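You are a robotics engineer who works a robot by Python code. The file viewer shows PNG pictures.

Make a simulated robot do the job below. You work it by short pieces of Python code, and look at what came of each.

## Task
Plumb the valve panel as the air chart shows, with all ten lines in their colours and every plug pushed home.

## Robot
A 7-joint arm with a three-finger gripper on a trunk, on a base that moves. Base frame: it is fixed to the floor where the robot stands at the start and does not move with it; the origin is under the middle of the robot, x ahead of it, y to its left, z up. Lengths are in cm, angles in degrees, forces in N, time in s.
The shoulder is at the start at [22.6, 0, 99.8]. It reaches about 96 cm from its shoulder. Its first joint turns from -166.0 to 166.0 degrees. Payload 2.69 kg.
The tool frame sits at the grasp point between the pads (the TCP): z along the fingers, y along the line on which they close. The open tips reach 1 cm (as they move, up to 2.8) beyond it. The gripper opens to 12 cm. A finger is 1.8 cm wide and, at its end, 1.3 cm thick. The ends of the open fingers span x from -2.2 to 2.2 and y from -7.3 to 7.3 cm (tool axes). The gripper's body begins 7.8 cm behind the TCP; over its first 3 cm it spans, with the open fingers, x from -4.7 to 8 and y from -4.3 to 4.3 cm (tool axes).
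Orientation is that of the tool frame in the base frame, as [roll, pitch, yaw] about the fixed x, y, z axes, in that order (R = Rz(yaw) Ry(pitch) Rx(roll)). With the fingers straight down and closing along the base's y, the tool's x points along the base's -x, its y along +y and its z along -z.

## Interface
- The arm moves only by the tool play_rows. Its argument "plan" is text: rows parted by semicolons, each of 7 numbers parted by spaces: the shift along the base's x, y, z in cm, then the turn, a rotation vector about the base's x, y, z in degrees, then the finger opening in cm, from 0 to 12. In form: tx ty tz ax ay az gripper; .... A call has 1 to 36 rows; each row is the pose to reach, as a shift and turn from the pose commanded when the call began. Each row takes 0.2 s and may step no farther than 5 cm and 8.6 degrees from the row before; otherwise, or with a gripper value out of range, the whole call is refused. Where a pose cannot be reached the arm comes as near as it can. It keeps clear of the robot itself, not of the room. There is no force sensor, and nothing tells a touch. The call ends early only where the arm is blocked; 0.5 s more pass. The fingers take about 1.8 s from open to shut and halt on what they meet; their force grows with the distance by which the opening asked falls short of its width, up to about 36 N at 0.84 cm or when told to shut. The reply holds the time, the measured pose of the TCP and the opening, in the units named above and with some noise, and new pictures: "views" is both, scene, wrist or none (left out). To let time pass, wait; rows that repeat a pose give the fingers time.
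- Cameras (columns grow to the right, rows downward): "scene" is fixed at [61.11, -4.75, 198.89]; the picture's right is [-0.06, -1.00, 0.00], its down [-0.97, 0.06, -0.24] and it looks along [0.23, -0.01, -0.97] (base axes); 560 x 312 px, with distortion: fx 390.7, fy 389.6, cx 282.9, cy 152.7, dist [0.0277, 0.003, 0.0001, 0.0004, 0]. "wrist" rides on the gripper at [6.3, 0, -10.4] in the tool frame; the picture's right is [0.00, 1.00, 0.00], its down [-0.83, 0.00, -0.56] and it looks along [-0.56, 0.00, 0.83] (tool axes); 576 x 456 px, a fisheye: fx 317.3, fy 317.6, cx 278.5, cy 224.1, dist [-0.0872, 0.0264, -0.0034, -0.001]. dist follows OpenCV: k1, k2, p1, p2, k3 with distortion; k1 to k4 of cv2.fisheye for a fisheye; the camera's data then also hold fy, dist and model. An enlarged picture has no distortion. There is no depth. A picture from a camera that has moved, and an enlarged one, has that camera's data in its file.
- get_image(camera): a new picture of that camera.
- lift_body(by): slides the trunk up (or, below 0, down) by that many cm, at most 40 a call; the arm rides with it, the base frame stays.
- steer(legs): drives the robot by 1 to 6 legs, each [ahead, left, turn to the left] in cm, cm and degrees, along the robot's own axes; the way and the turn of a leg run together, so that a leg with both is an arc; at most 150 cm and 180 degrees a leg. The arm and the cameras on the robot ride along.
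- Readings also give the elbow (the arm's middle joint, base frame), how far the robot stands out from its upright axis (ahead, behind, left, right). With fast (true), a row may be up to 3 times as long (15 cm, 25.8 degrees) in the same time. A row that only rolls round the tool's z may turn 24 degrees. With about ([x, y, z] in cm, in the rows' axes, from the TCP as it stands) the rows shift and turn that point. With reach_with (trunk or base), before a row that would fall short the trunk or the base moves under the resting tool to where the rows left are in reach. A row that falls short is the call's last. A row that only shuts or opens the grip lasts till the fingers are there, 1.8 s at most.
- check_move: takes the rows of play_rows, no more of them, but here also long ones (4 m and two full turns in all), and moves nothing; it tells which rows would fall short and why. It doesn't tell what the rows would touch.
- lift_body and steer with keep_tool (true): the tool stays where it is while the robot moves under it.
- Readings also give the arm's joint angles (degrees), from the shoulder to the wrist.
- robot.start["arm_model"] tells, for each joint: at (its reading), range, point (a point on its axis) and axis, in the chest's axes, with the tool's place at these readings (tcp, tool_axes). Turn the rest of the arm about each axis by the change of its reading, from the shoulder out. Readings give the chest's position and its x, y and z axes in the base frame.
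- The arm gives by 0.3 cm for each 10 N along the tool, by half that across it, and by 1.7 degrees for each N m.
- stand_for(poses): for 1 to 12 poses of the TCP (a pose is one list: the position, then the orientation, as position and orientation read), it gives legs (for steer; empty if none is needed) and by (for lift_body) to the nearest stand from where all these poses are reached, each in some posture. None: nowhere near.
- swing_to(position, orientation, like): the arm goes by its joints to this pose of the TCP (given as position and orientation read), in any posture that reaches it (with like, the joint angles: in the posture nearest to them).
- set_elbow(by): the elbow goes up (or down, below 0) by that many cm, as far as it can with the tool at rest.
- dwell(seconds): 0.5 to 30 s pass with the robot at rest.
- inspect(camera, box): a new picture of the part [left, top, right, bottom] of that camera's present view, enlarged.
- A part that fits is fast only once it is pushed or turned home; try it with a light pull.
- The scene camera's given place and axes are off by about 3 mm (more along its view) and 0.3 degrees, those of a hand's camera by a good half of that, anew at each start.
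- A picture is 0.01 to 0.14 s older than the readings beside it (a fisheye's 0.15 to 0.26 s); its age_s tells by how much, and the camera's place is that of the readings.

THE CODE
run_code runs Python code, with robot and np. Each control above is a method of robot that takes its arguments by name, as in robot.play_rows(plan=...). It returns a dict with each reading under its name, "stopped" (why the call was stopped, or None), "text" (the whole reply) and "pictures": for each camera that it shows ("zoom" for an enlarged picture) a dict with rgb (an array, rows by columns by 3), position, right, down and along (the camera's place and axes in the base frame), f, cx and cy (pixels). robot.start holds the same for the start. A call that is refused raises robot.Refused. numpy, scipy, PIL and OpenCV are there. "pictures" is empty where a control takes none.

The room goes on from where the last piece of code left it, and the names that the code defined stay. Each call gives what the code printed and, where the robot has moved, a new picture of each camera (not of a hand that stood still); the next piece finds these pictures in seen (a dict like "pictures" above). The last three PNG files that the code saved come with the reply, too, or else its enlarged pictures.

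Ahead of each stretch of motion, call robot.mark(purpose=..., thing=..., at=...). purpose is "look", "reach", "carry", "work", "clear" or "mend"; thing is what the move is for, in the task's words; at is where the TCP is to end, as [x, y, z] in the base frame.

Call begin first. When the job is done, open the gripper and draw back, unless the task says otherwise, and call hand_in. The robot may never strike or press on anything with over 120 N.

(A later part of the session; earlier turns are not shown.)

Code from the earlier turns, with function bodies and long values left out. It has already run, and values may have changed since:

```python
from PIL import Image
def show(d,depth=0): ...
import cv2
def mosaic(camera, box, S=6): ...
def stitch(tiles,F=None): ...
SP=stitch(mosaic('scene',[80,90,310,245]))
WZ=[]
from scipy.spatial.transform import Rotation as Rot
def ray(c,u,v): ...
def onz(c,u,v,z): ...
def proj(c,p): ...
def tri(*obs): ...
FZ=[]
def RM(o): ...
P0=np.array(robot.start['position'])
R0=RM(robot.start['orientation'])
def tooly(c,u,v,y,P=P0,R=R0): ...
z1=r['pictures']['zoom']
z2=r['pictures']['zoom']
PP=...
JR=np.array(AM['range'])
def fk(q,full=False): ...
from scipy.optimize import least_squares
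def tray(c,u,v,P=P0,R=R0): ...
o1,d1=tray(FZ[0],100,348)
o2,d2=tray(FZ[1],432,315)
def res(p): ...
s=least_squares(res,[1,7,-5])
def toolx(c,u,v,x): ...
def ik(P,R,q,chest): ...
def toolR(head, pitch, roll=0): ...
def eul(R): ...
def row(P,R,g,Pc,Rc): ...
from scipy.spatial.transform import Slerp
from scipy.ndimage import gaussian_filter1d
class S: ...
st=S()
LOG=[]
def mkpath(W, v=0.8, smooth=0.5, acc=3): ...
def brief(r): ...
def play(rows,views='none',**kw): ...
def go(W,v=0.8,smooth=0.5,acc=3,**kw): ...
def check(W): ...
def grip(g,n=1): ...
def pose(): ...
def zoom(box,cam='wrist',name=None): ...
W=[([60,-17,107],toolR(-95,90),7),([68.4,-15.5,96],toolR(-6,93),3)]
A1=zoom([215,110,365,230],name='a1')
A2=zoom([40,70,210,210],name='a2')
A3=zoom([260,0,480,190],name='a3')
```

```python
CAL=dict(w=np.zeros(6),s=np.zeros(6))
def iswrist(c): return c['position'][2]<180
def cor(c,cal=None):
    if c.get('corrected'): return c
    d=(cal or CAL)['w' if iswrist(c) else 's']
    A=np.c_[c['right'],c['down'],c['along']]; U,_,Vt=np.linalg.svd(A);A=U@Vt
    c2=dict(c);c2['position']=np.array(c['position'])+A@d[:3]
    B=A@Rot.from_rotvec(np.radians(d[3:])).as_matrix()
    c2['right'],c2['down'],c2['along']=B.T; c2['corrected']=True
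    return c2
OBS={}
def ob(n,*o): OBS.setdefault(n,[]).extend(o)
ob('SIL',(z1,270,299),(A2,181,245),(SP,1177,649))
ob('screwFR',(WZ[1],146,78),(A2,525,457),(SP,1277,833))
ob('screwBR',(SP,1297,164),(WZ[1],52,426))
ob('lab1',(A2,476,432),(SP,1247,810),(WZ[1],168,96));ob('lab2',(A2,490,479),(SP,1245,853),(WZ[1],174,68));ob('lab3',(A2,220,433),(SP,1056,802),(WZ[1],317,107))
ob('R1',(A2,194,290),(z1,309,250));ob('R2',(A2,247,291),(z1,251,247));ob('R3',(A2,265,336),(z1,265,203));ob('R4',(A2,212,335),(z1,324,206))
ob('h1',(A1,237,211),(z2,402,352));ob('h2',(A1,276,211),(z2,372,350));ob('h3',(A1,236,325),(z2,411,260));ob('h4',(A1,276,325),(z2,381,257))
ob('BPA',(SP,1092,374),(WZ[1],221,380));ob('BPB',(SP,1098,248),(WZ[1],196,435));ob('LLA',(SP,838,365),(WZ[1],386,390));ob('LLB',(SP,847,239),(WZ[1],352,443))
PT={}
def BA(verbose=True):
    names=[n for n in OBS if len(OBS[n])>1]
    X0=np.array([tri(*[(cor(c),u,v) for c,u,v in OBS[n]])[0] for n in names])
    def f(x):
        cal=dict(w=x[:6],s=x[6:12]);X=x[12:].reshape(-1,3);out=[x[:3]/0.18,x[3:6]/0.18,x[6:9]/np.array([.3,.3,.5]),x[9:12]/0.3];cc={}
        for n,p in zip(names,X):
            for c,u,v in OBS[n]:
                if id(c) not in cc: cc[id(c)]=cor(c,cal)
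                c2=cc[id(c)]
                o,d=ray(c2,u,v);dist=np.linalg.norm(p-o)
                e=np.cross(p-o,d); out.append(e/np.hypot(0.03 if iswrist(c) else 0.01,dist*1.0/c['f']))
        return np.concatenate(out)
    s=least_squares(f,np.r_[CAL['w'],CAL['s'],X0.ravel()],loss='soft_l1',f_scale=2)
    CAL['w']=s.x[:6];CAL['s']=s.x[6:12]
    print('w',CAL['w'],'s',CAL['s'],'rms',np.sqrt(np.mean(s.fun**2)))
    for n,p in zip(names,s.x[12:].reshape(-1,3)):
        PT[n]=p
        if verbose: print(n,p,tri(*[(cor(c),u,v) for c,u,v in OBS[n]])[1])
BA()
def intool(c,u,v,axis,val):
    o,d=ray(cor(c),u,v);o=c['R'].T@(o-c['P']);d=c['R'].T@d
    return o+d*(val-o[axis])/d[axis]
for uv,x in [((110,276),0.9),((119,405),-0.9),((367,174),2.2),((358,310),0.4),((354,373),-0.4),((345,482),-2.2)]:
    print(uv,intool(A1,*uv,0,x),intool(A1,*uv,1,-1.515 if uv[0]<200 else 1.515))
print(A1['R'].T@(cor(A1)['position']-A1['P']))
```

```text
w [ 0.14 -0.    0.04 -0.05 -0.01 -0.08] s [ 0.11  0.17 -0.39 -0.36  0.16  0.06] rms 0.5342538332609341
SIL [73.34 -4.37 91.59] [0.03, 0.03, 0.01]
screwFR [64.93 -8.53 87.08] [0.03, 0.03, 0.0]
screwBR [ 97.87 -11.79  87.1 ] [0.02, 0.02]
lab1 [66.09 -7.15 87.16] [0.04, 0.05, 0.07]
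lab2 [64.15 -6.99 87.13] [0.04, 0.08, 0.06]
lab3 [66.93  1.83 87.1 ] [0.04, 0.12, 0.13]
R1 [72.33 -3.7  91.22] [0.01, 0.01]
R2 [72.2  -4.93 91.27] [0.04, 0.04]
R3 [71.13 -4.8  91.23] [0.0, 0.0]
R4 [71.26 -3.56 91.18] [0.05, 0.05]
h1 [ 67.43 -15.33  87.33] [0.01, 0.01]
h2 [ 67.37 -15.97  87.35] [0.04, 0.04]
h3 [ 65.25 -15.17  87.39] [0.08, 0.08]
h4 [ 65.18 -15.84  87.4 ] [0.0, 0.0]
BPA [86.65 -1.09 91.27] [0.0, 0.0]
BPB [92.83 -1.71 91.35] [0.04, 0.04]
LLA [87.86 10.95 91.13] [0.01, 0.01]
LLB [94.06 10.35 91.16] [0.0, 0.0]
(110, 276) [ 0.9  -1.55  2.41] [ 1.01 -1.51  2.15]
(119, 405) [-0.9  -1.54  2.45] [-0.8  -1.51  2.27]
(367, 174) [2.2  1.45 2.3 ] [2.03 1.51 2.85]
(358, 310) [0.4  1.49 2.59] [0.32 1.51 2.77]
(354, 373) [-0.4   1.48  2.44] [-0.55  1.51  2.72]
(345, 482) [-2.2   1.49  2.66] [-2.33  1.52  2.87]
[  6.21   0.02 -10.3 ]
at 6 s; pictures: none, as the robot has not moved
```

```python
ZT=85.96
Rp=toolR(-5,92)
r=go([([67.3,-15.64,91],Rp,2.8),([67.22,-15.64,88.9],Rp,2.8)],v=0.5)
B1=zoom([215,110,365,260],name='b1')
```

```text
t 7.5 P [ 67.26 -15.5   88.92] dP [0.04 0.14 0.02] dR [ 0.09 -0.11  0.1 ] gap 2.74 q [-36 110  86 105  68  89 -64] elbow [ 52.  17. 112.] stop None
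at 8 s; pictures: scene, wrist, b1.png
```

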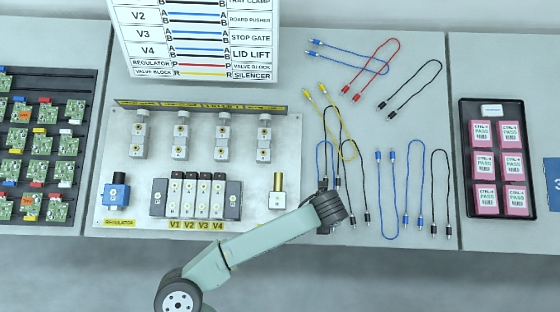

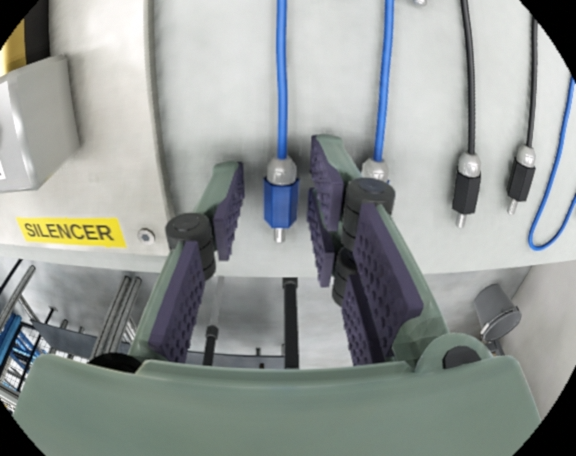

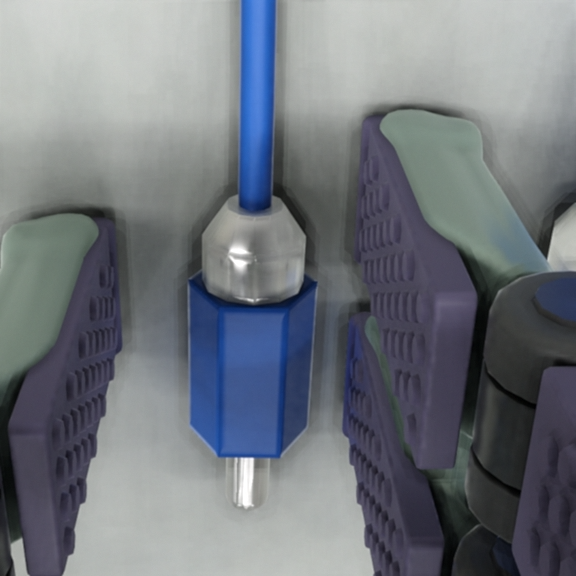

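```python
ob('h1',(B1,223,306));ob('h2',(B1,286,307));ob('h3',(B1,223,456));ob('h4',(B1,281,457))
B2=zoom([10,190,170,270],name='b2')
BA(False)
P,R=pose()
for n in ['h1','h2','h3','h4']: print(n,PT[n],R.T@(PT[n]-P),tri(*[(cor(c),u,v) for c,u,v in OBS[n]])[1])
for uv,x in [((116,222),0.9),((122,350),-0.9),((364,120),2.2),((357,255),0.4),((352,318),-0.4),((342,430),-2.2)]:
    print(uv,intool(B1,*uv,0,x))
for i in range(4):
    r=robot.get_image(camera='wrist');print(r['text'],r['pictures']['wrist']['position'])
```

```text
w [-0.   -0.1   0.06 -0.32  0.17  0.01] s [ 0.13  0.18 -0.24 -0.33  0.17  0.07] rms 0.9247749058365885
h1 [ 67.43 -15.33  87.56] [ 0.2  -0.18  1.36] [0.1, 0.03, 0.09]
h2 [ 67.36 -15.99  87.59] [0.19 0.48 1.33] [0.11, 0.04, 0.12]
h3 [ 65.27 -15.16  87.59] [-1.96 -0.16  1.39] [0.14, 0.12, 0.07]
h4 [ 65.2  -15.86  87.6 ] [-1.98  0.53  1.38] [0.11, 0.03, 0.09]
(116, 222) [ 0.9  -1.41  1.98]
(122, 350) [-0.9  -1.45  2.12]
(364, 120) [2.2  1.4  1.76]
(357, 255) [0.4  1.48 2.19]
(352, 318) [-0.4   1.46  2.07]
(342, 430) [-2.2   1.45  2.26]
taken [ 73.68 -16.05  99.2 ]
taken [ 73.68 -16.05  99.2 ]
taken [ 73.68 -16.05  99.2 ]
taken [ 73.68 -16.05  99.2 ]
at 8 s; pictures: b2.png
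```

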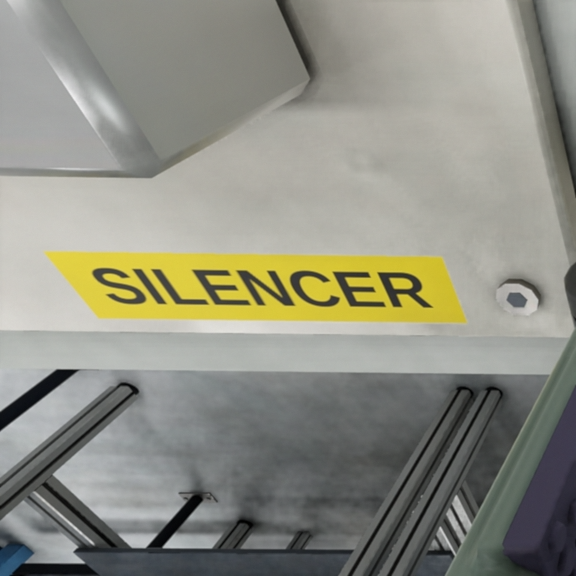

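```python
ob('lab1',(B2,443,256));ob('lab2',(B2,468,323));ob('lab3',(B2,45,251));ob('screwFR',(B2,517,299));ob('lab4',(B2,100,318),(A2,248,480),(SP,1054,845))
VD={}
def vkey(c): return tuple(np.round(np.r_[c['position'],c['along']],4))
def cor(c,cal=None,vd=None):
    if c.get('corrected'): return c
    d=(cal or CAL)['w' if iswrist(c) else 's']
    A=np.c_[c['right'],c['down'],c['along']]; U,_,Vt=np.linalg.svd(A);A=U@Vt
    c2=dict(c);pos=np.array(c['position'])+A@d[:3]
    B=A@Rot.from_rotvec(np.radians(d[3:])).as_matrix()
    e=(VD if vd is None else vd).get(vkey(c))
    if e is not None:
        Q=Rot.from_rotvec(np.radians(e[3:])).as_matrix();tcp=np.array(c['position'])+A@np.array([0,-0.55,12.2])
        pos=tcp+Q@(pos-tcp)+e[:3];B=Q@B
    c2['position']=pos;c2['right'],c2['down'],c2['along']=B.T; c2['corrected']=True
    return c2
def BA(verbose=True,sp=0.06,sr=0.1):
    names=[n for n in OBS if len(OBS[n])>1]
    keys=sorted({vkey(c) for n in names for c,_,_ in OBS[n] if iswrist(c)})
    X0=np.array([tri(*[(cor(c),u,v) for c,u,v in OBS[n]])[0] for n in names]);nv=6*len(keys)
    def f(x):
        cal=dict(w=x[:6],s=x[6:12]);V=x[12:12+nv].reshape(-1,6);vd=dict(zip(keys,V));X=x[12+nv:].reshape(-1,3)
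        out=[x[:3]/0.15,x[3:6]/0.15,x[6:9]/np.array([.3,.3,.5]),x[9:12]/0.3,(V/np.array([sp]*3+[sr]*3)).ravel()];cc={}
        for n,p in zip(names,X):
            for c,u,v in OBS[n]:
                if id(c) not in cc: cc[id(c)]=cor(c,cal,vd)
                o,d=ray(cc[id(c)],u,v);dist=np.linalg.norm(p-o)
                out.append(np.cross(p-o,d)/(dist*(1.2 if iswrist(c) else 0.8)/c['f']))
        return np.concatenate(out)
    s=least_squares(f,np.r_[CAL['w'],CAL['s'],np.ravel([VD.get(k,np.zeros(6)) for k in keys]),X0.ravel()],loss='soft_l1',f_scale=2.5)
    CAL['w']=s.x[:6];CAL['s']=s.x[6:12];VD.update(zip(keys,s.x[12:12+nv].reshape(-1,6)))
    C=np.sqrt(np.diag(np.linalg.inv(s.jac.T@s.jac)))
    print('w',CAL['w'],'+-',C[:6],'\ns',CAL['s'],'rms',np.sqrt(np.mean(s.fun**2)))
    for k in keys: print('  view',np.array(k[:3]),VD[k])
    for n,p,e in zip(names,s.x[12+nv:].reshape(-1,3),C[12+nv:].reshape(-1,3)):
        PT[n]=p
        if verbose: print(n,p,'+-',e,tri(*[(cor(c),u,v) for c,u,v in OBS[n]])[1])
BA()
def tcam(c):
    # the camera in the tool frame (fixed mount)
    c2=cor(c,None,{});c3=dict(c2);c3['position']=c['R'].T@(c2['position']-c['P'])
    for k in('right','down','along'): c3[k]=c['R'].T@c2[k]
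    return c3
def intool(c,u,v,axis,val):
    o,d=ray(tcam(c),u,v);return o+d*(val-o[axis])/d[axis]
for c,L in [(A1,[((110,276),0.9),((119,405),-0.9),((367,174),2.2),((358,310),0.4),((354,373),-0.4),((345,482),-2.2)]),(B1,[((116,222),0.9),((122,350),-0.9),((364,120),2.2),((357,255),0.4),((352,318),-0.4),((342,430),-2.2)])]:
    print(tcam(c)['position'],tcam(c)['along']*100)
    for uv,x in L: print(uv,intool(c,*uv,0,x))
```

```text
w [ 0.11  0.05  0.04 -0.09 -0.   -0.05] +- [0.08 0.12 0.13 0.12 0.13 0.14] 
s [ 0.15  0.21 -0.16 -0.37  0.18  0.04] rms 0.738335998761763
  view [ 44.46 -18.8  124.68] [ 0.01  0.01 -0.01 -0.02 -0.    0.03]
  view [ 73.68 -16.05  99.2 ] [ 0.04  0.07 -0.08  0.05  0.01  0.13]
  view [ 75.15 -16.03 105.95] [-0.04 -0.08  0.1  -0.05  0.03 -0.15]
SIL [73.29 -4.45 91.74] +- [0.08 0.08 0.19] [0.03, 0.02, 0.02]
screwFR [64.91 -8.6  87.36] +- [0.07 0.07 0.19] [0.01, 0.05, 0.01, 0.04]
screwBR [ 97.72 -11.84  87.3 ] +- [0.2  0.13 0.29] [0.03, 0.03]
lab1 [66.09 -7.22 87.24] +- [0.07 0.08 0.2 ] [0.04, 0.06, 0.09, 0.07]
lab2 [64.13 -7.05 87.25] +- [0.07 0.08 0.2 ] [0.03, 0.08, 0.07, 0.04]
lab3 [66.94  1.71 87.25] +- [0.08 0.1  0.2 ] [0.05, 0.12, 0.13, 0.03]
R1 [72.29 -3.79 91.38] +- [0.09 0.09 0.19] [0.02, 0.02]
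R2 [72.16 -5.01 91.44] +- [0.08 0.09 0.19] [0.05, 0.05]
R3 [71.09 -4.89 91.39] +- [0.08 0.08 0.19] [0.0, 0.0]
R4 [71.22 -3.66 91.34] +- [0.08 0.09 0.19] [0.05, 0.05]
h1 [ 67.36 -15.36  87.59] +- [0.06 0.06 0.19] [0.02, 0.0, 0.02]
h2 [ 67.3  -16.06  87.61] +- [0.06 0.06 0.19] [0.03, 0.06, 0.05]
h3 [ 65.21 -15.18  87.62] +- [0.06 0.06 0.19] [0.06, 0.09, 0.04]
h4 [ 65.14 -15.89  87.63] +- [0.06 0.05 0.19] [0.01, 0.0, 0.01]
BPA [86.55 -1.18 91.44] +- [0.14 0.11 0.25] [0.0, 0.0]
BPB [92.7  -1.78 91.52] +- [0.17 0.13 0.26] [0.05, 0.05]
LLA [87.75 10.81 91.29] +- [0.15 0.15 0.26] [0.01, 0.01]
LLB [93.93 10.22 91.33] +- [0.18 0.16 0.27] [0.0, 0.0]
lab4 [64.99  1.86 87.25] +- [0.08 0.1  0.2 ] [0.02, 0.05, 0.03]
[  6.17  -0.01 -10.32] [-55.72   0.27  83.04]
(110, 276) [ 0.9  -1.57  2.26]
(119, 405) [-0.9  -1.56  2.34]
(367, 174) [2.2  1.4  2.12]
(358, 310) [0.4  1.45 2.45]
(354, 373) [-0.4   1.44  2.32]
(345, 482) [-2.2   1.45  2.55]
[  6.04   0.09 -10.48] [-55.71   0.43  83.04]
(116, 222) [ 0.9  -1.32  1.77]
(122, 350) [-0.9  -1.37  1.95]
(364, 120) [2.2  1.45 1.5 ]
(357, 255) [0.4  1.53 1.99]
(352, 318) [-0.4   1.51  1.89]
(342, 430) [-2.2   1.5   2.11]
at 8 s; pictures: none, as the robot has not moved
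```

```python
print(B1['f'],B1['cx'],B1['cy'])
for c,(Pc,Rc,_,Pm,Rm,_,_) in zip([A1,B1],LOG):
    A=np.c_[c['right'],c['down'],c['along']]
    for P,R in((Pc,Rc),(Pm,Rm)): print(R.T@(c['position']-P),(R.T@A).T.ravel()*100)
c=WZ[0];print(R0.T@(c['position']-P0),(R0.T@np.c_[c['right'],c['down'],c['along']]).T.ravel()*100)
print(st.last['text'])
T=fk(st.last['joint angles']);print(T[:3,3]+st.last['chest position'],eul(T[:3,:3]),eul(st.R))
```

```text
1120.1 241.5 442.4
[  6.24  -0.18 -10.29] [  0.68 100.    -0.05 -83.02   0.54 -55.73 -55.73   0.43  83.03]
[  6.23  -0.12 -10.33] [  0.68 100.     0.13 -83.12   0.64 -55.59 -55.59   0.29  83.13]
[  6.11  -0.15 -10.52] [  0.71 100.     0.01 -83.22   0.59 -55.44 -55.43   0.39  83.23]
[  6.1   -0.02 -10.49] [  0.53 100.    -0.16 -83.13   0.35 -55.59 -55.57   0.44  83.13]
[  6.4    0.05 -10.39] [  0.44 100.    -0.01 -83.1    0.36 -55.62 -55.62   0.25  83.1 ]
time: 7.5
position: [67.26, -15.5, 88.92]
orientation: [-179.9, 1.9, -4.9]
finger_gap: 2.74
joint angles: [-35.8, 110.1, 86.5, 104.7, 68.0, 89.0, -64.3]
elbow: [52.1, 16.89, 112.12]
joints allow a turn about the tool's z of: [240.0, -110.0]
trunk travel left (down, up): [-57.5, 3.8]
robot x, y, heading: [-0.1, -0.04, -0.1]
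stands out: [76.3, 30.6, 30.6, 30.6]
chest position: [12.71, 0.03, 99.97]
chest axes: [[1.0, -0.0001, 0.0002], [0.0001, 1.0, -0.0001], [-0.0002, 0.0001, 1.0]]
[ 67.24 -15.52  89.11] [-179.99    1.87   -4.86] [180.   2.  -5.]
at 8 s; pictures: none, as the robot has not moved
```

```python
grip(0.8)
C0=zoom([215,110,365,260],name='c0')
robot.mark(purpose='carry',thing='blue line, first plug to V1 A',at=[76.5,24,93.5])
r=go([([66.5,-15,97],toolR(-5,88),0.8)],v=0.5)
C1=zoom([215,110,365,260],name='c1')
```

```text
t 8.3 P [ 67.08 -15.56  88.78] dP [-0.14  0.08 -0.12] dR [-0.01 -0.1   0.1 ] gap 1.57 q [-36 110  86 105  68  89 -64] elbow [ 52.  17. 112.] stop None
t 10.1 P [ 66.51 -15.08  96.77] dP [ 0.01 -0.08 -0.23] dR [0.31 0.07 0.11] gap 1.57 q [-38 113  76 104  66  96 -65] elbow [ 51.  17. 114.] stop None
at 10 s; pictures: scene, wrist, c0.png, c1.png
```

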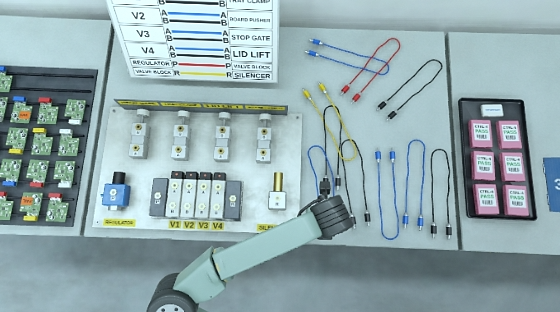

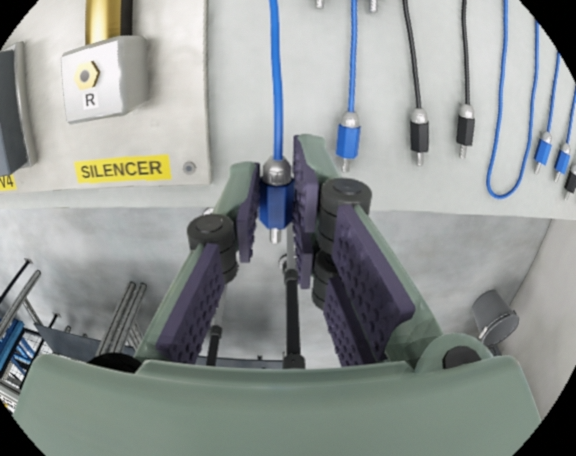

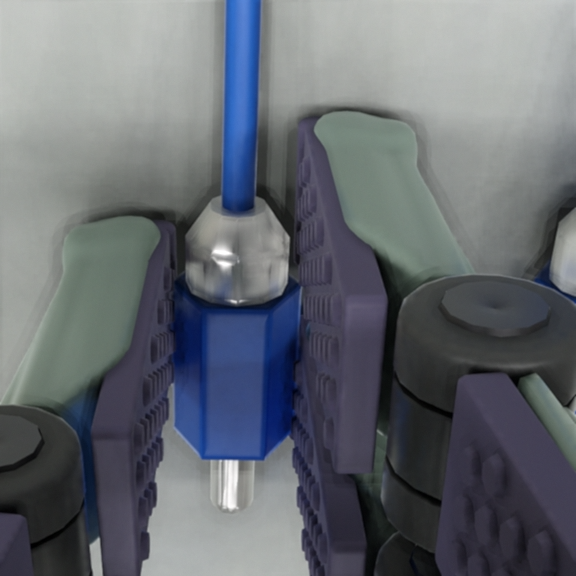

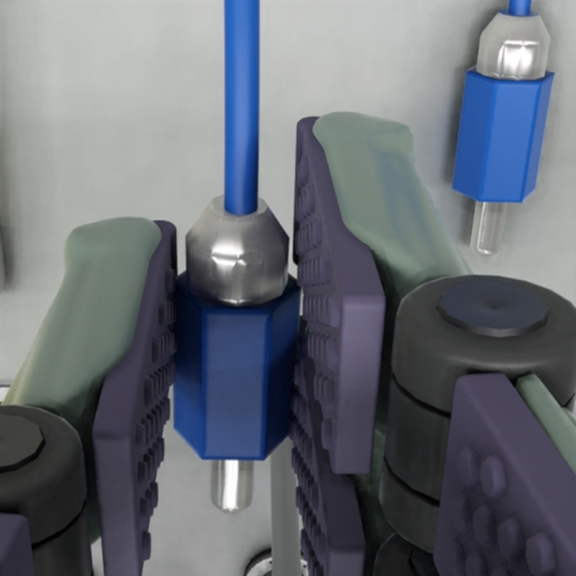

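```python
W=[([61,-11,118],toolR(-5,62),0.8),([51,6,132],toolR(-5,35),0.8)]
check(W)
r=go(W,v=0.7)
```

```text
every row is in reach
t 14.1 P [ 50.9    5.89 131.89] dP [-0.1  -0.11 -0.11] dR [-0.11  0.01  0.14] gap 1.57 q [-78 114  11 110  73 109 -48] elbow [ 30.  31. 117.] stop None
at 14 s; pictures: scene, wrist
```

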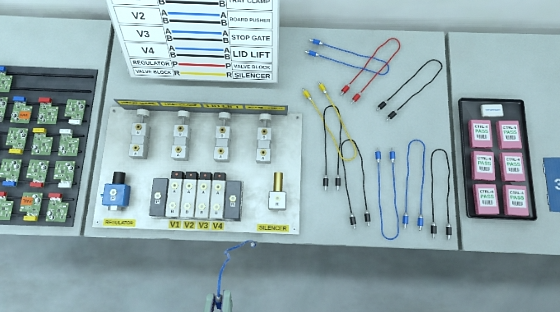

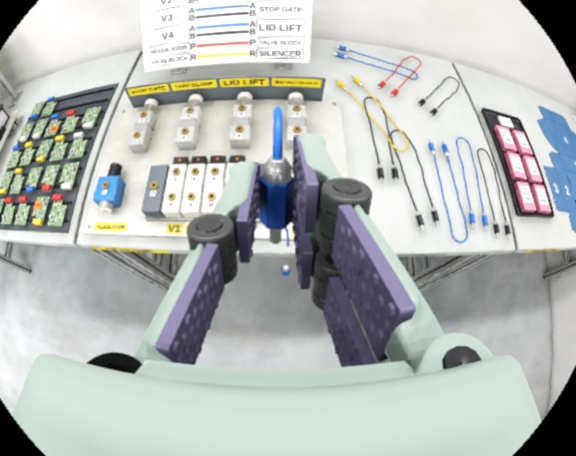

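```python
D1=zoom([90,80,260,245],name='d1');D2=zoom([190,225,290,312],cam='scene',name='d2');D3=zoom([245,215,325,295],name='d3')
for a in (D1,D2,D3): print(a['f'],a['cx'],a['cy'])
```

```text
788.0 621.9 494.8
1405.6 433.9 -260.2
2148.7 242.2 71.8
at 19 s; pictures: d1.png, d2.png, d3.png
```

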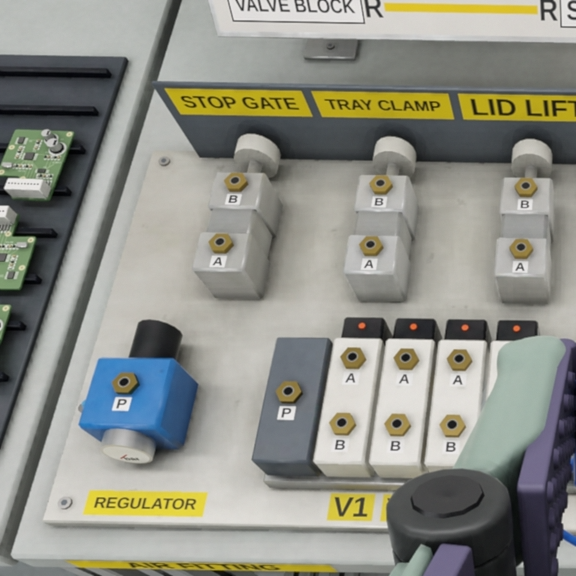

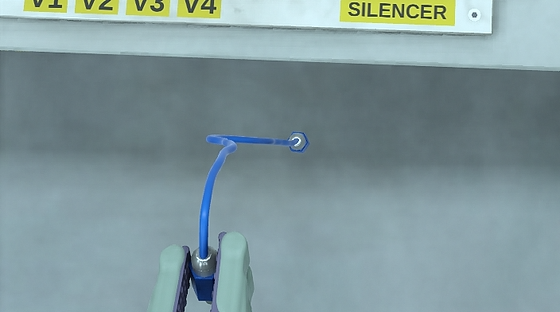

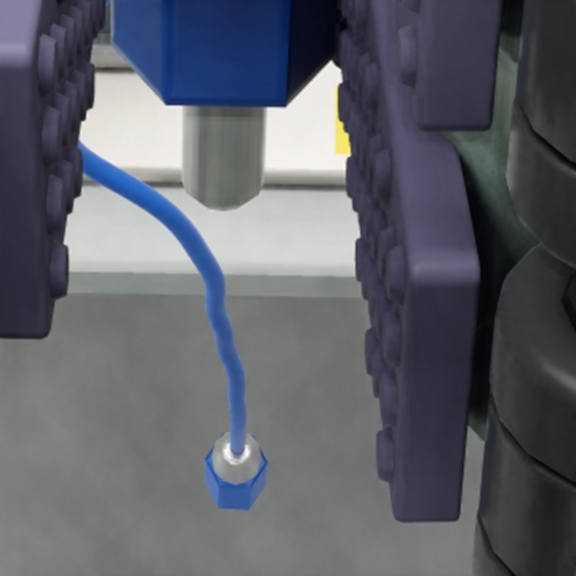

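```python
MP=np.array([6.29,0.0,-10.39]);MA=np.c_[[0.0048,1,0],[-0.831,0.004,-0.556],[-0.556,0.003,0.831]];U,_,Vt=np.linalg.svd(MA);MA=U@Vt
def rmean(Rs,w): return Rot.from_matrix(Rs).mean(weights=w).as_matrix()
def blend(c,Pc,Rc,Pm,Rm,wc=1.0):
    if 'tP' in c: return c
    A=np.c_[c['right'],c['down'],c['along']];U,_,Vt=np.linalg.svd(A);A=U@Vt
    Rg=A@MA.T;Pg=np.array(c['position'])-Rg@MP
    c['Pg']=Pg;c['Rg']=Rg
    P=(wc*Pc+Pm+Pg)/(2+wc);R=rmean([Rc,Rm,Rg],[wc,1,1])
    c['tP']=P;c['tR']=R;c['position']=P+R@MP;c['right'],c['down'],c['along']=(R@MA).T
    return c
for c in WZ+FZ+[z1,z2]: blend(c,P0,R0,P0,R0,0.0)
for cs,l in (([A1,A2,A3],LOG[0]),([B1,B2],LOG[1]),([C0],LOG[2]),([C1],LOG[3]),([D1,D3],LOG[4])):
    for c in cs: blend(c,l[0],l[1],l[3],l[4])
    print('meas-cmd',l[3]-l[0],'cam-cmd',c['Pg']-l[0],Rot.from_matrix(l[4]@l[1].T).as_rotvec(degrees=True),Rot.from_matrix(c['Rg']@l[1].T).as_rotvec(degrees=True))
def zoom(box,cam='wrist',name=None):
    z=robot.inspect(camera=cam,box=[float(b) for b in box])['pictures']['zoom']
    if cam=='wrist': blend(z,st.P,st.R,*pose())
    if name: Image.fromarray(z['rgb']).save(name+'.png')
    return z
def tcam(c):
    c2=cor(c,None,{});c3=dict(c2);c3['position']=c['tR'].T@(c2['position']-c['tP'])
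    for k in('right','down','along'): c3[k]=c['tR'].T@c2[k]
    return c3
for k,uv in dict(SGB=(235,181),SGA=(220,242),TCB=(380,184),TCA=(371,245),LLB=(526,187),LLA=(521,248),REG=(125,382),P=(289,391),V1A=(352,358),V2A=(406,358),V3A=(460,359),V1B=(342,423),V2B=(397,424),V3B=(452,425)).items():
    if k not in OBS: ob(k,(SP,*PP[k]))
    ob(k,(D1,*uv))
ob('screwFL',(D1,65,503),(SP,107,790));ob('screwBL',(D1,164,161),(SP,203,125))
VD.clear();BA()
```

```text
meas-cmd [-0.01  0.04 -0.03] cam-cmd [-0.05  0.17 -0.09] [-0.09  0.11  0.01] [-0.01  0.09  0.12]
meas-cmd [0.04 0.14 0.02] cam-cmd [-0.14  0.16  0.12] [ 0.09 -0.11  0.1 ] [ 0.   -0.12  0.13]
meas-cmd [-0.14  0.08 -0.12] cam-cmd [-0.03  0.13 -0.  ] [-0.01 -0.1   0.1 ] [-0.08 -0.13  0.14]
meas-cmd [ 0.01 -0.08 -0.23] cam-cmd [0.06 0.06 0.  ] [0.31 0.07 0.11] [ 0.32 -0.08  0.22]
meas-cmd [-0.1  -0.11 -0.11] cam-cmd [-0.01  0.02 -0.1 ] [-0.11  0.01  0.14] [-0.01 -0.12  0.22]
w [ 0.09  0.04  0.08 -0.05 -0.02 -0.06] +- [0.07 0.11 0.1  0.1  0.1  0.14] 
s [ 0.18  0.2  -0.17 -0.33  0.18  0.04] rms 0.5808723050435105
  view [ 44.52 -18.82 124.68] [ 0.01  0.01 -0.   -0.02 -0.01  0.02]
  view [ 46.07   6.4  143.04] [ 0.01  0.01  0.    0.01 -0.02  0.  ]
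  view [ 73.8  -16.12  99.12] [ 0.    0.05 -0.04  0.05  0.01  0.13]
  view [ 75.18 -16.13 106.  ] [-0.01 -0.06  0.04 -0.05  0.01 -0.13]
SIL [73.36 -4.49 91.67] +- [0.08 0.07 0.15] [0.03, 0.02, 0.02]
screwFR [64.97 -8.65 87.29] +- [0.06 0.06 0.15] [0.01, 0.05, 0.01, 0.04]
screwBR [ 97.83 -11.88  87.2 ] +- [0.17 0.11 0.24] [0.02, 0.02]
lab1 [66.15 -7.27 87.17] +- [0.06 0.07 0.15] [0.04, 0.06, 0.09, 0.07]
lab2 [64.2  -7.09 87.18] +- [0.06 0.07 0.15] [0.03, 0.08, 0.07, 0.04]
lab3 [67.01  1.68 87.17] +- [0.08 0.08 0.15] [0.04, 0.12, 0.13, 0.03]
R1 [72.36 -3.83 91.31] +- [0.08 0.07 0.15] [0.01, 0.01]
R2 [72.23 -5.05 91.37] +- [0.08 0.07 0.15] [0.04, 0.04]
R3 [71.15 -4.93 91.32] +- [0.08 0.07 0.15] [0.0, 0.0]
R4 [71.29 -3.7  91.27] +- [0.08 0.07 0.15] [0.05, 0.05]
h1 [ 67.42 -15.42  87.52] +- [0.06 0.05 0.15] [0.02, 0.0, 0.02]
h2 [ 67.37 -16.11  87.55] +- [0.06 0.05 0.15] [0.03, 0.06, 0.04]
h3 [ 65.27 -15.23  87.56] +- [0.05 0.05 0.15] [0.06, 0.09, 0.04]
h4 [ 65.2  -15.95  87.56] +- [0.05 0.05 0.15] [0.01, 0.0, 0.01]
BPA [86.64 -1.21 91.35] +- [0.13 0.08 0.2 ] [0.0, 0.0]
BPB [92.8  -1.82 91.43] +- [0.15 0.09 0.21] [0.05, 0.05]
LLA [87.84 10.78 91.21] +- [0.14 0.1  0.2 ] [0.0, 0.01, 0.01]
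LLB [94.03 10.19 91.22] +- [0.17 0.11 0.21] [0.03, 0.01, 0.04]
lab4 [65.06  1.83 87.18] +- [0.08 0.08 0.15] [0.02, 0.04, 0.02]
SGB [96.32 34.09 91.38] +- [0.24 0.21 0.36] [0.02, 0.02]
SGA [90.1  34.67 91.46] +- [0.21 0.21 0.35] [0.01, 0.01]
TCB [95.19 22.16 91.27] +- [0.21 0.16 0.34] [0.02, 0.02]
TCA [88.97 22.75 91.34] +- [0.18 0.15 0.33] [0.02, 0.02]
REG [77.79 40.41 91.47] +- [0.18 0.24 0.37] [0.02, 0.02]
P [76.14 28.29 91.38] +- [0.15 0.17 0.34] [0.01, 0.01]
V1A [78.73 23.78 91.17] +- [0.15 0.15 0.33] [0.04, 0.04]
V2A [78.33 19.76 91.31] +- [0.14 0.13 0.32] [0.0, 0.0]
V3A [77.95 15.78 91.27] +- [0.13 0.12 0.32] [0.04, 0.04]
V1B [73.24 24.28 91.29] +- [0.13 0.15 0.34] [0.01, 0.01]
V2B [72.81 20.28 91.35] +- [0.13 0.13 0.33] [0.01, 0.01]
V3B [72.43 16.32 91.31] +- [0.12 0.12 0.33] [0.0, 0.0]
screwFL [70.34 46.27 87.07] +- [0.18 0.29 0.46] [0.0, 0.0]
screwBL [103.18  42.93  87.23] +- [0.3  0.28 0.43] [0.02, 0.02]
at 19 s; pictures: none, as the robot has not moved
```

```python
HEAD=-5.55
Uax=np.array([np.cos(np.radians(HEAD)),np.sin(np.radians(HEAD)),0]);Vax=np.array([-Uax[1],Uax[0],0]);Zax=np.array([0,0,1.])
PORT={k:onz(cor(SP),*uv,91.3) for k,uv in PP.items()}
for k,p in PORT.items(): print(k,p,'uv',np.array([(p-PORT['V1A'])@Uax,(p-PORT['V1A'])@Vax]))
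tip_t=np.array([-3.1,-0.03,2.1])
Ri=toolR(HEAD,4)
Ppre=PORT['V1A']+[0,0,2.0]-Ri@tip_t
W=[([53.5,7,118],toolR(-5,34,15),0.8),([67,8,106],toolR(-5,18,30),0.8),([74,18,101],toolR(-5,9,15),0.8),(Ppre,Ri,0.8)]
print(Ppre);check(W)
r=go(W,v=0.6)
```

```text
SGB [96.35 34.11 91.3 ] uv [16.56 12.04]
SGA [90.14 34.72 91.3 ] uv [10.32 12.05]
TCB [95.18 22.14 91.3 ] uv [16.55  0.01]
TCA [88.98 22.76 91.3 ] uv [10.32  0.03]
LLB [94.   10.19 91.3 ] uv [ 16.53 -12.  ]
LLA [87.81 10.77 91.3 ] uv [ 10.32 -12.02]
BPB [92.83 -1.81 91.3 ] uv [ 16.53 -24.05]
BPA [86.65 -1.21 91.3 ] uv [ 10.32 -24.06]
REG [77.82 40.48 91.3 ] uv [-2.51 16.59]
P [76.15 28.32 91.3 ] uv [-2.99  4.32]
V1A [78.71 23.73 91.3 ] uv [0. 0.]
V2A [78.33 19.76 91.3 ] uv [ 0.   -3.99]
V3A [77.94 15.78 91.3 ] uv [ 0.01 -7.99]
V4A [77.56 11.81 91.3 ] uv [  0.01 -11.98]
V1B [73.24 24.27 91.3 ] uv [-5.5  0. ]
V2B [72.81 20.29 91.3 ] uv [-5.54 -3.99]
V3B [72.43 16.32 91.3 ] uv [-5.53 -7.98]
V4B [72.05 12.3  91.3 ] uv [ -5.52 -12.02]
R [74.12  7.8  91.3 ] uv [ -3.03 -16.31]
SIL [73.41 -4.47 91.3 ] uv [ -2.54 -28.58]
[76.84 23.88 96.54]
every row is in reach
t 23.7 P [76.91 23.93 96.28] dP [ 0.07  0.05 -0.26] dR [-0.13  0.01  0.15] gap 1.57 q [-90  44  60 123 126  47  -1] elbow [26. 26. 75.] stop None
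at 24 s; pictures: scene, wrist
```

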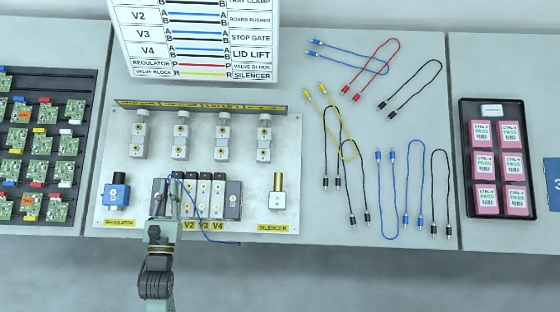

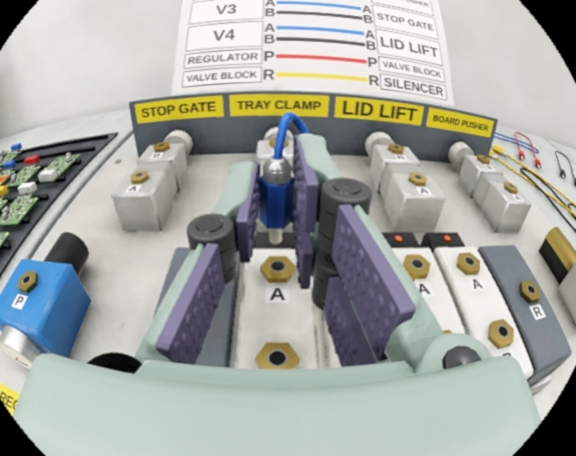

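```python
E1=zoom([235,195,320,290],name='e1');E2=zoom([145,160,245,250],cam='scene',name='e2');E3=zoom([145,160,205,200],cam='scene',name='e3')
E4=zoom([390,240,560,360]);E5=zoom([110,130,220,230]);E6=zoom([240,330,320,380]);E7=zoom([370,130,540,230]);E8=zoom([0,255,70,320])
for a in (E1,E2,E3): print(a['f'],a['cx'],a['cy'])
print(E1['Pg']-st.P,E1['tP']-st.P)
```

```text
1884.8 294.1 174.1
1353.1 583.4 -25.4
3041.8 1117.9 -57.0
[-0.04  0.2  -0.15] [ 0.01  0.08 -0.14]
at 27 s; pictures: e1.png, e2.png, e3.png
```

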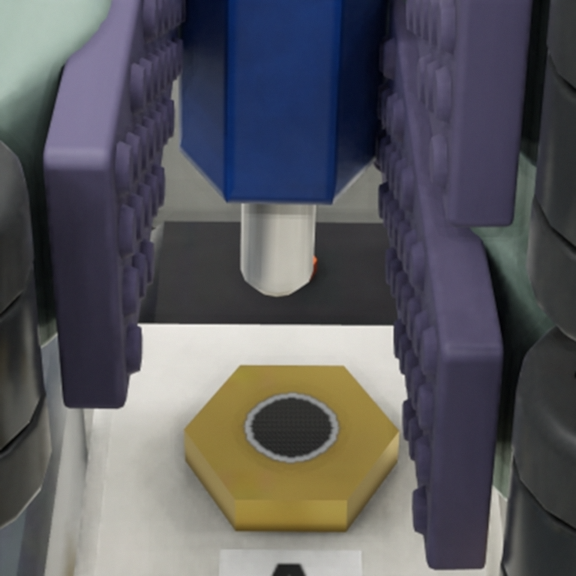

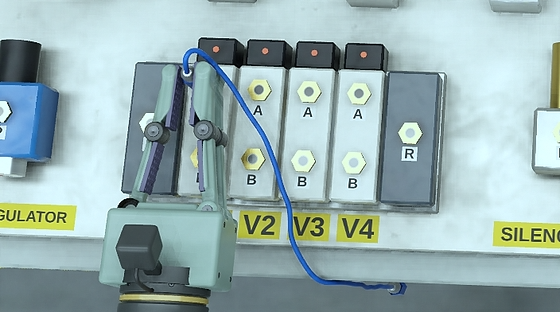

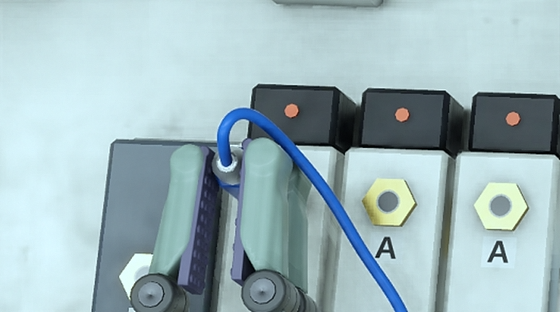

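```python
def dark_blob(c,uv,r):
    # centre of the dark hole near uv (ellipse fit); r: rough radius in px
    im=c['rgb'].astype(float).mean(2);u,v=int(round(uv[0])),int(round(uv[1]));R=int(r*2.0)+3
    x0,y0=max(u-R,0),max(v-R,0);s=im[y0:v+R,x0:u+R]
    s2=cv2.resize(s,None,fx=4,fy=4,interpolation=cv2.INTER_CUBIC)
    lo=np.percentile(s2,3);hi=np.percentile(s2,70);m=(s2<(lo+hi)/2).astype(np.uint8)
    n,lab,stt,cen=cv2.connectedComponentsWithStats(m)
    best=None
    for i in range(1,n):
        cc=(cen[i]+0.5)/4-0.5+[x0,y0]
        if stt[i,4]>16*r*r*0.5 and (best is None or np.linalg.norm(cc-uv)<np.linalg.norm(best[0]-uv)): best=(cc,stt[i,2]/4,stt[i,3]/4)
    return best
for nm,c,ks in [('E1',E1,['V1A']),('E4',E4,['V3A','V4A','R','V4B']),('E5',E5,['SGA','SGB']),('E6',E6,['V1B']),('E7',E7,['LLA','LLB','BPA','BPB']),('E8',E8,['REG'])]:
    im=c['rgb'].copy()
    for k in ks:
        c2=cor(c);uv=proj(c2,PORT[k]);rr=0.35*c['f']/((PORT[k]-c2['position'])@c2['along'])
        b=dark_blob(c,uv,rr*0.8);print(k,uv,rr,b)
        cv2.circle(im,tuple(int(x) for x in uv),2,(255,0,0),-1)
        if b is not None: cv2.circle(im,tuple(int(x) for x in b[0]),2,(0,255,0),-1)
    c['dbg']=im
Image.fromarray(np.vstack([np.hstack([E1['dbg'],E4['dbg'],E5['dbg']]),np.hstack([E6['dbg'],E7['dbg'],E8['dbg']])])).save('dbg.png')
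```

```text
V1A [283.69 431.73] 39.58412416703903 (array([291.15, 427.12]), np.float64(80.5), np.float64(59.25))
V3A [ 47.21 160.02] 9.766637744316919 (array([ 50.02, 158.76]), np.float64(19.5), np.float64(13.5))
V4A [158.38 160.71] 9.760760605779284 (array([161.99, 159.74]), np.float64(21.0), np.float64(13.0))
R [354.5  233.51] 11.395704584643509 (array([357.64, 231.77]), np.float64(28.75), np.float64(18.5))
V4B [276.86 312.27] 13.220936179571435 (array([279.53, 310.98]), np.float64(32.0), np.float64(26.0))
SGA [186.79 286.53] 18.238490700765603 (array([190.99, 282.51]), np.float64(38.0), np.float64(17.25))
SGB [292.5  155.89] 15.215243729239146 (array([295.45, 152.06]), np.float64(30.5), np.float64(11.25))
V1B [258.22 303.04] 57.750645436642735 (array([268.35, 301.23]), np.float64(119.0), np.float64(117.25))
LLA [109.17 320.01] 8.42890882279103 (array([111.19, 318.1 ]), np.float64(17.0), np.float64(7.75))
LLB [ 61.64 259.05] 7.0372291983167425 (array([ 63.68, 256.92]), np.float64(12.75), np.float64(4.75))
BPA [398.56 322.16] 8.421992904980701 (array([401.09, 320.09]), np.float64(19.25), np.float64(7.25))
BPB [303.66 260.97] 7.034058633203707 (array([306.4 , 259.01]), np.float64(14.25), np.float64(4.5))
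REG [281.27 236.  ] 21.724884770575503 (array([288.04, 233.04]), np.float64(56.25), np.float64(35.5))
at 27 s; pictures: dbg.png
```

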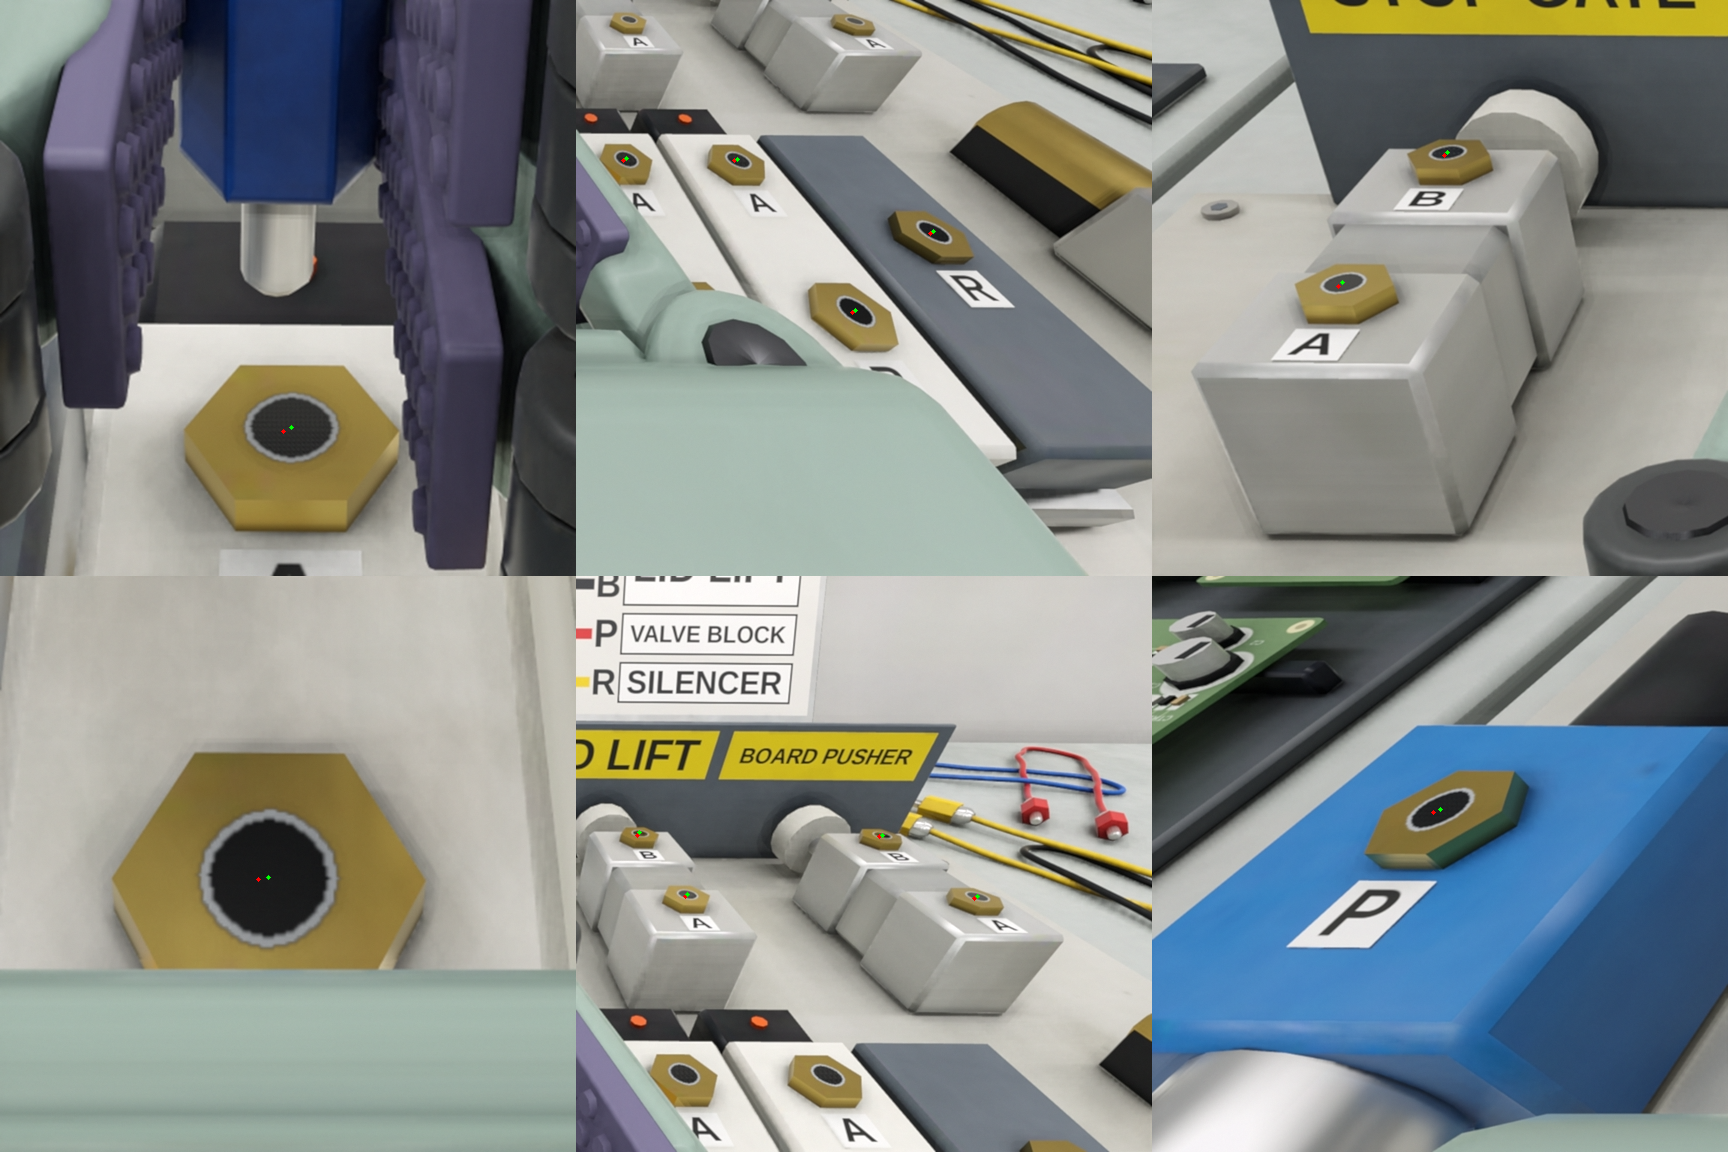

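```python
for c,ks in [(E1,['V1A']),(E4,['V3A','V4A','R','V4B']),(E5,['SGA','SGB']),(E6,['V1B']),(E7,['LLA','LLB','BPA','BPB']),(E8,['REG'])]:
    for k in ks:
        c2=cor(c);uv=proj(c2,PORT[k]);rr=0.35*c['f']/((PORT[k]-c2['position'])@c2['along'])
        if k not in OBS: ob(k,(SP,*PP[k]))
        ob(k,(c,*dark_blob(c,uv,rr*0.8)[0]))
BA(False)
for k in PP:
    if k in PT: print(k,PT[k])
E9=zoom([215,110,365,260],name='e9');E10=zoom([150,160,200,190],cam='scene',name='e10');print(E10['f'],E10['cx'],E10['cy'])
c=cor(E1)
for uv in [(240,365),(358,365),(184,433),(400,433),(232,500),(348,500)]: print(onz(c,*uv,PT['V1A'][2])-PT['V1A'])
```

```text
w [ 0.07  0.06  0.07 -0.04  0.01 -0.04] +- [0.06 0.09 0.07 0.09 0.08 0.12] 
s [ 0.18  0.23 -0.03 -0.33  0.19  0.06] rms 0.5416421601023982
  view [ 44.52 -18.82 124.68] [ 0.01  0.01 -0.01 -0.01 -0.01  0.01]
  view [ 46.07   6.4  143.04] [ 0.01  0.    0.   -0.02 -0.03  0.01]
  view [ 66.97  24.91 103.41] [ 0.    0.01 -0.01  0.02  0.01 -0.  ]
  view [ 73.8  -16.12  99.12] [ 0.    0.04 -0.03  0.05  0.01  0.13]
  view [ 75.18 -16.13 106.  ] [-0.01 -0.06  0.05 -0.05  0.01 -0.13]
SGB [96.29 34.02 91.39]
SGA [90.1  34.63 91.38]
TCB [95.13 22.09 91.33]
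TCA [88.93 22.69 91.39]
LLB [93.94 10.14 91.38]
LLA [87.77 10.73 91.35]
BPB [92.76 -1.83 91.42]
BPA [86.6  -1.23 91.39]
REG [77.82 40.39 91.33]
P [76.13 28.24 91.4 ]
V1A [78.69 23.69 91.34]
V2A [78.31 19.71 91.34]
V3A [77.92 15.73 91.34]
V4A [77.53 11.77 91.36]
V1B [73.24 24.24 91.27]
V2B [72.8  20.24 91.37]
V3B [72.42 16.28 91.34]
V4B [72.04 12.27 91.32]
R [74.1   7.77 91.35]
SIL [73.35 -4.5  91.71]
4055.7 1397.7 -75.9
[0.83 0.39 0.  ]
[ 0.73 -0.68  0.  ]
[0.01 0.95 0.  ]
[-0.15 -0.95  0.  ]
[-0.81  0.58  0.  ]
[-0.9 -0.4  0. ]
at 27 s; pictures: e9.png, e10.png
```

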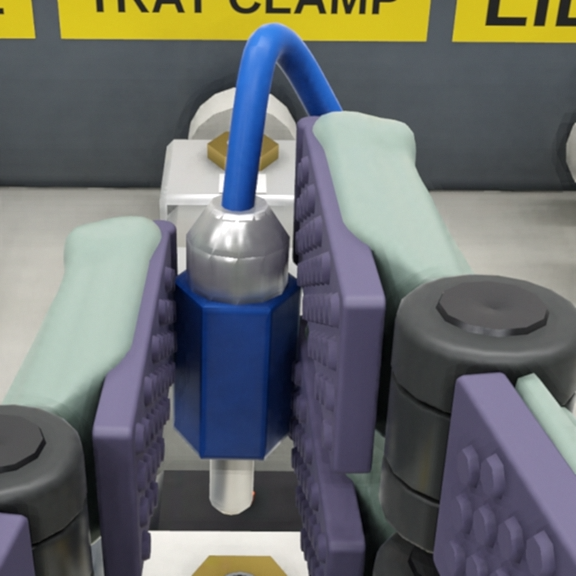

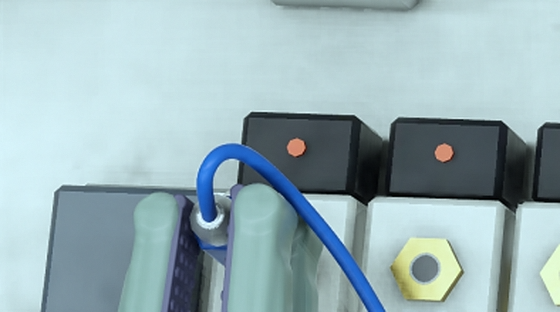

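```python
pr,e=tri((cor(E9),239,204),(cor(E10),208,216));print('cone rear',pr,e,pr-PT['V1A'])
def tpose(c):
    c2=cor(c);t=tcam(c);A=np.c_[c2['right'],c2['down'],c2['along']];B=np.c_[t['right'],t['down'],t['along']]
    R=A@B.T;return c2['position']-R@t['position'],R
Pt,Rt=tpose(E9);print('tool',Pt,Pt-st.P,'cone rear in tool',Rt.T@(pr-Pt))
# plug model: origin at shoulder centre, z to the rear
DIM=dict(R=0.81,L=2.2,pin=1.3,rp=0.29,cone=1.0)
def vert(k,s,D=DIM): a=np.radians(30+60*k);return np.array([D['R']*np.cos(a),D['R']*np.sin(a),s*D['L']])
def pmodel(D=DIM):
    E=[]
    for k in range(6): E+=[(vert(k,0,D),vert(k+1,0,D)),(vert(k,1,D),vert(k+1,1,D)),(vert(k,0,D),vert(k,1,D))]
    for z,r in((-D['pin'],D['rp']*0.5),(-D['pin']+0.15,D['rp']),(D['L']+D['cone'],0.33)):
        for i in range(12): E.append(tuple(np.array([r*np.cos(t),r*np.sin(t),z]) for t in(i*np.pi/6,(i+1)*np.pi/6)))
    E.append((np.array([0,0,-D['pin']]),np.array([0,0,D['L']+D['cone']])))
    return E
def overlay(c,c2,p,R,im=None,col=(255,0,0)):
    im=c['rgb'].copy() if im is None else im
    for a,b in pmodel():
        cv2.line(im,tuple((proj(c2,p+R@a)*8).astype(int)),tuple((proj(c2,p+R@b)*8).astype(int)),col,1,cv2.LINE_AA,3)
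    return im
# lying plug, two views, free sizes
kp=[(A1,[(5,1,237,211),(0,1,276,211),(5,0,236,325),(0,0,276,325),(4,1,212,198),(1,1,301,197),(4,0,215,309),(1,0,298,308)]),
    (B1,[(5,1,221,306),(0,1,287,307),(5,0,222,457),(0,0,282,457),(4,1,188,280),(1,1,317,281),(4,0,190,427),(1,0,307,430)])]
def f(x):
    D=dict(DIM,R=x[3],L=x[4]);R=Rot.from_euler('z',x[5],degrees=True).as_matrix()@np.array([[0,0,1],[0,-1,0],[1,0,0.]]).T;o=[]
    for c,L in kp:
        c2=cor(c)
        for k,s,u,v in L: o.append(proj(c2,x[:3]+R@vert(k,s,D))-[u,v])
    return np.ravel(o)
s=least_squares(f,[65.2,-15.6,86.8,0.8,2.2,-5]);print(s.x,np.round(s.fun,1))
Rl=Rot.from_euler('z',s.x[5],degrees=True).as_matrix()@np.array([[0,0,1],[0,-1,0],[1,0,0.]]).T
DIM.update(R=s.x[3],L=s.x[4])
Image.fromarray(np.hstack([overlay(c,cor(c),s.x[:3],Rl) for c in(A1,B1,z2)])).save('ov.png')
```

```text
cone rear [78.98 23.73 97.48] [0.02, 0.02] [0.29 0.03 6.14]
tool [76.85 23.98 96.4 ] [ 0.01  0.09 -0.14] cone rear in tool [1.23 0.05 2.07]
[ 65.27 -15.56  87.01   0.77   2.17  -5.24] [-3.3  1.3  2.3  0.9 -0.7  0.   1.  -0.3  0.2 -0.4 -2.1 -0.2  0.1 -0.6 -1.6 -0.3 -0.2  0.2  0.2  0.  -1.7  0.6 -1.2  1.4  1.8 -1.1  0.4 -0.4  2.   0.2  1.6
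 -1.4]
at 27 s; pictures: ov.png
```

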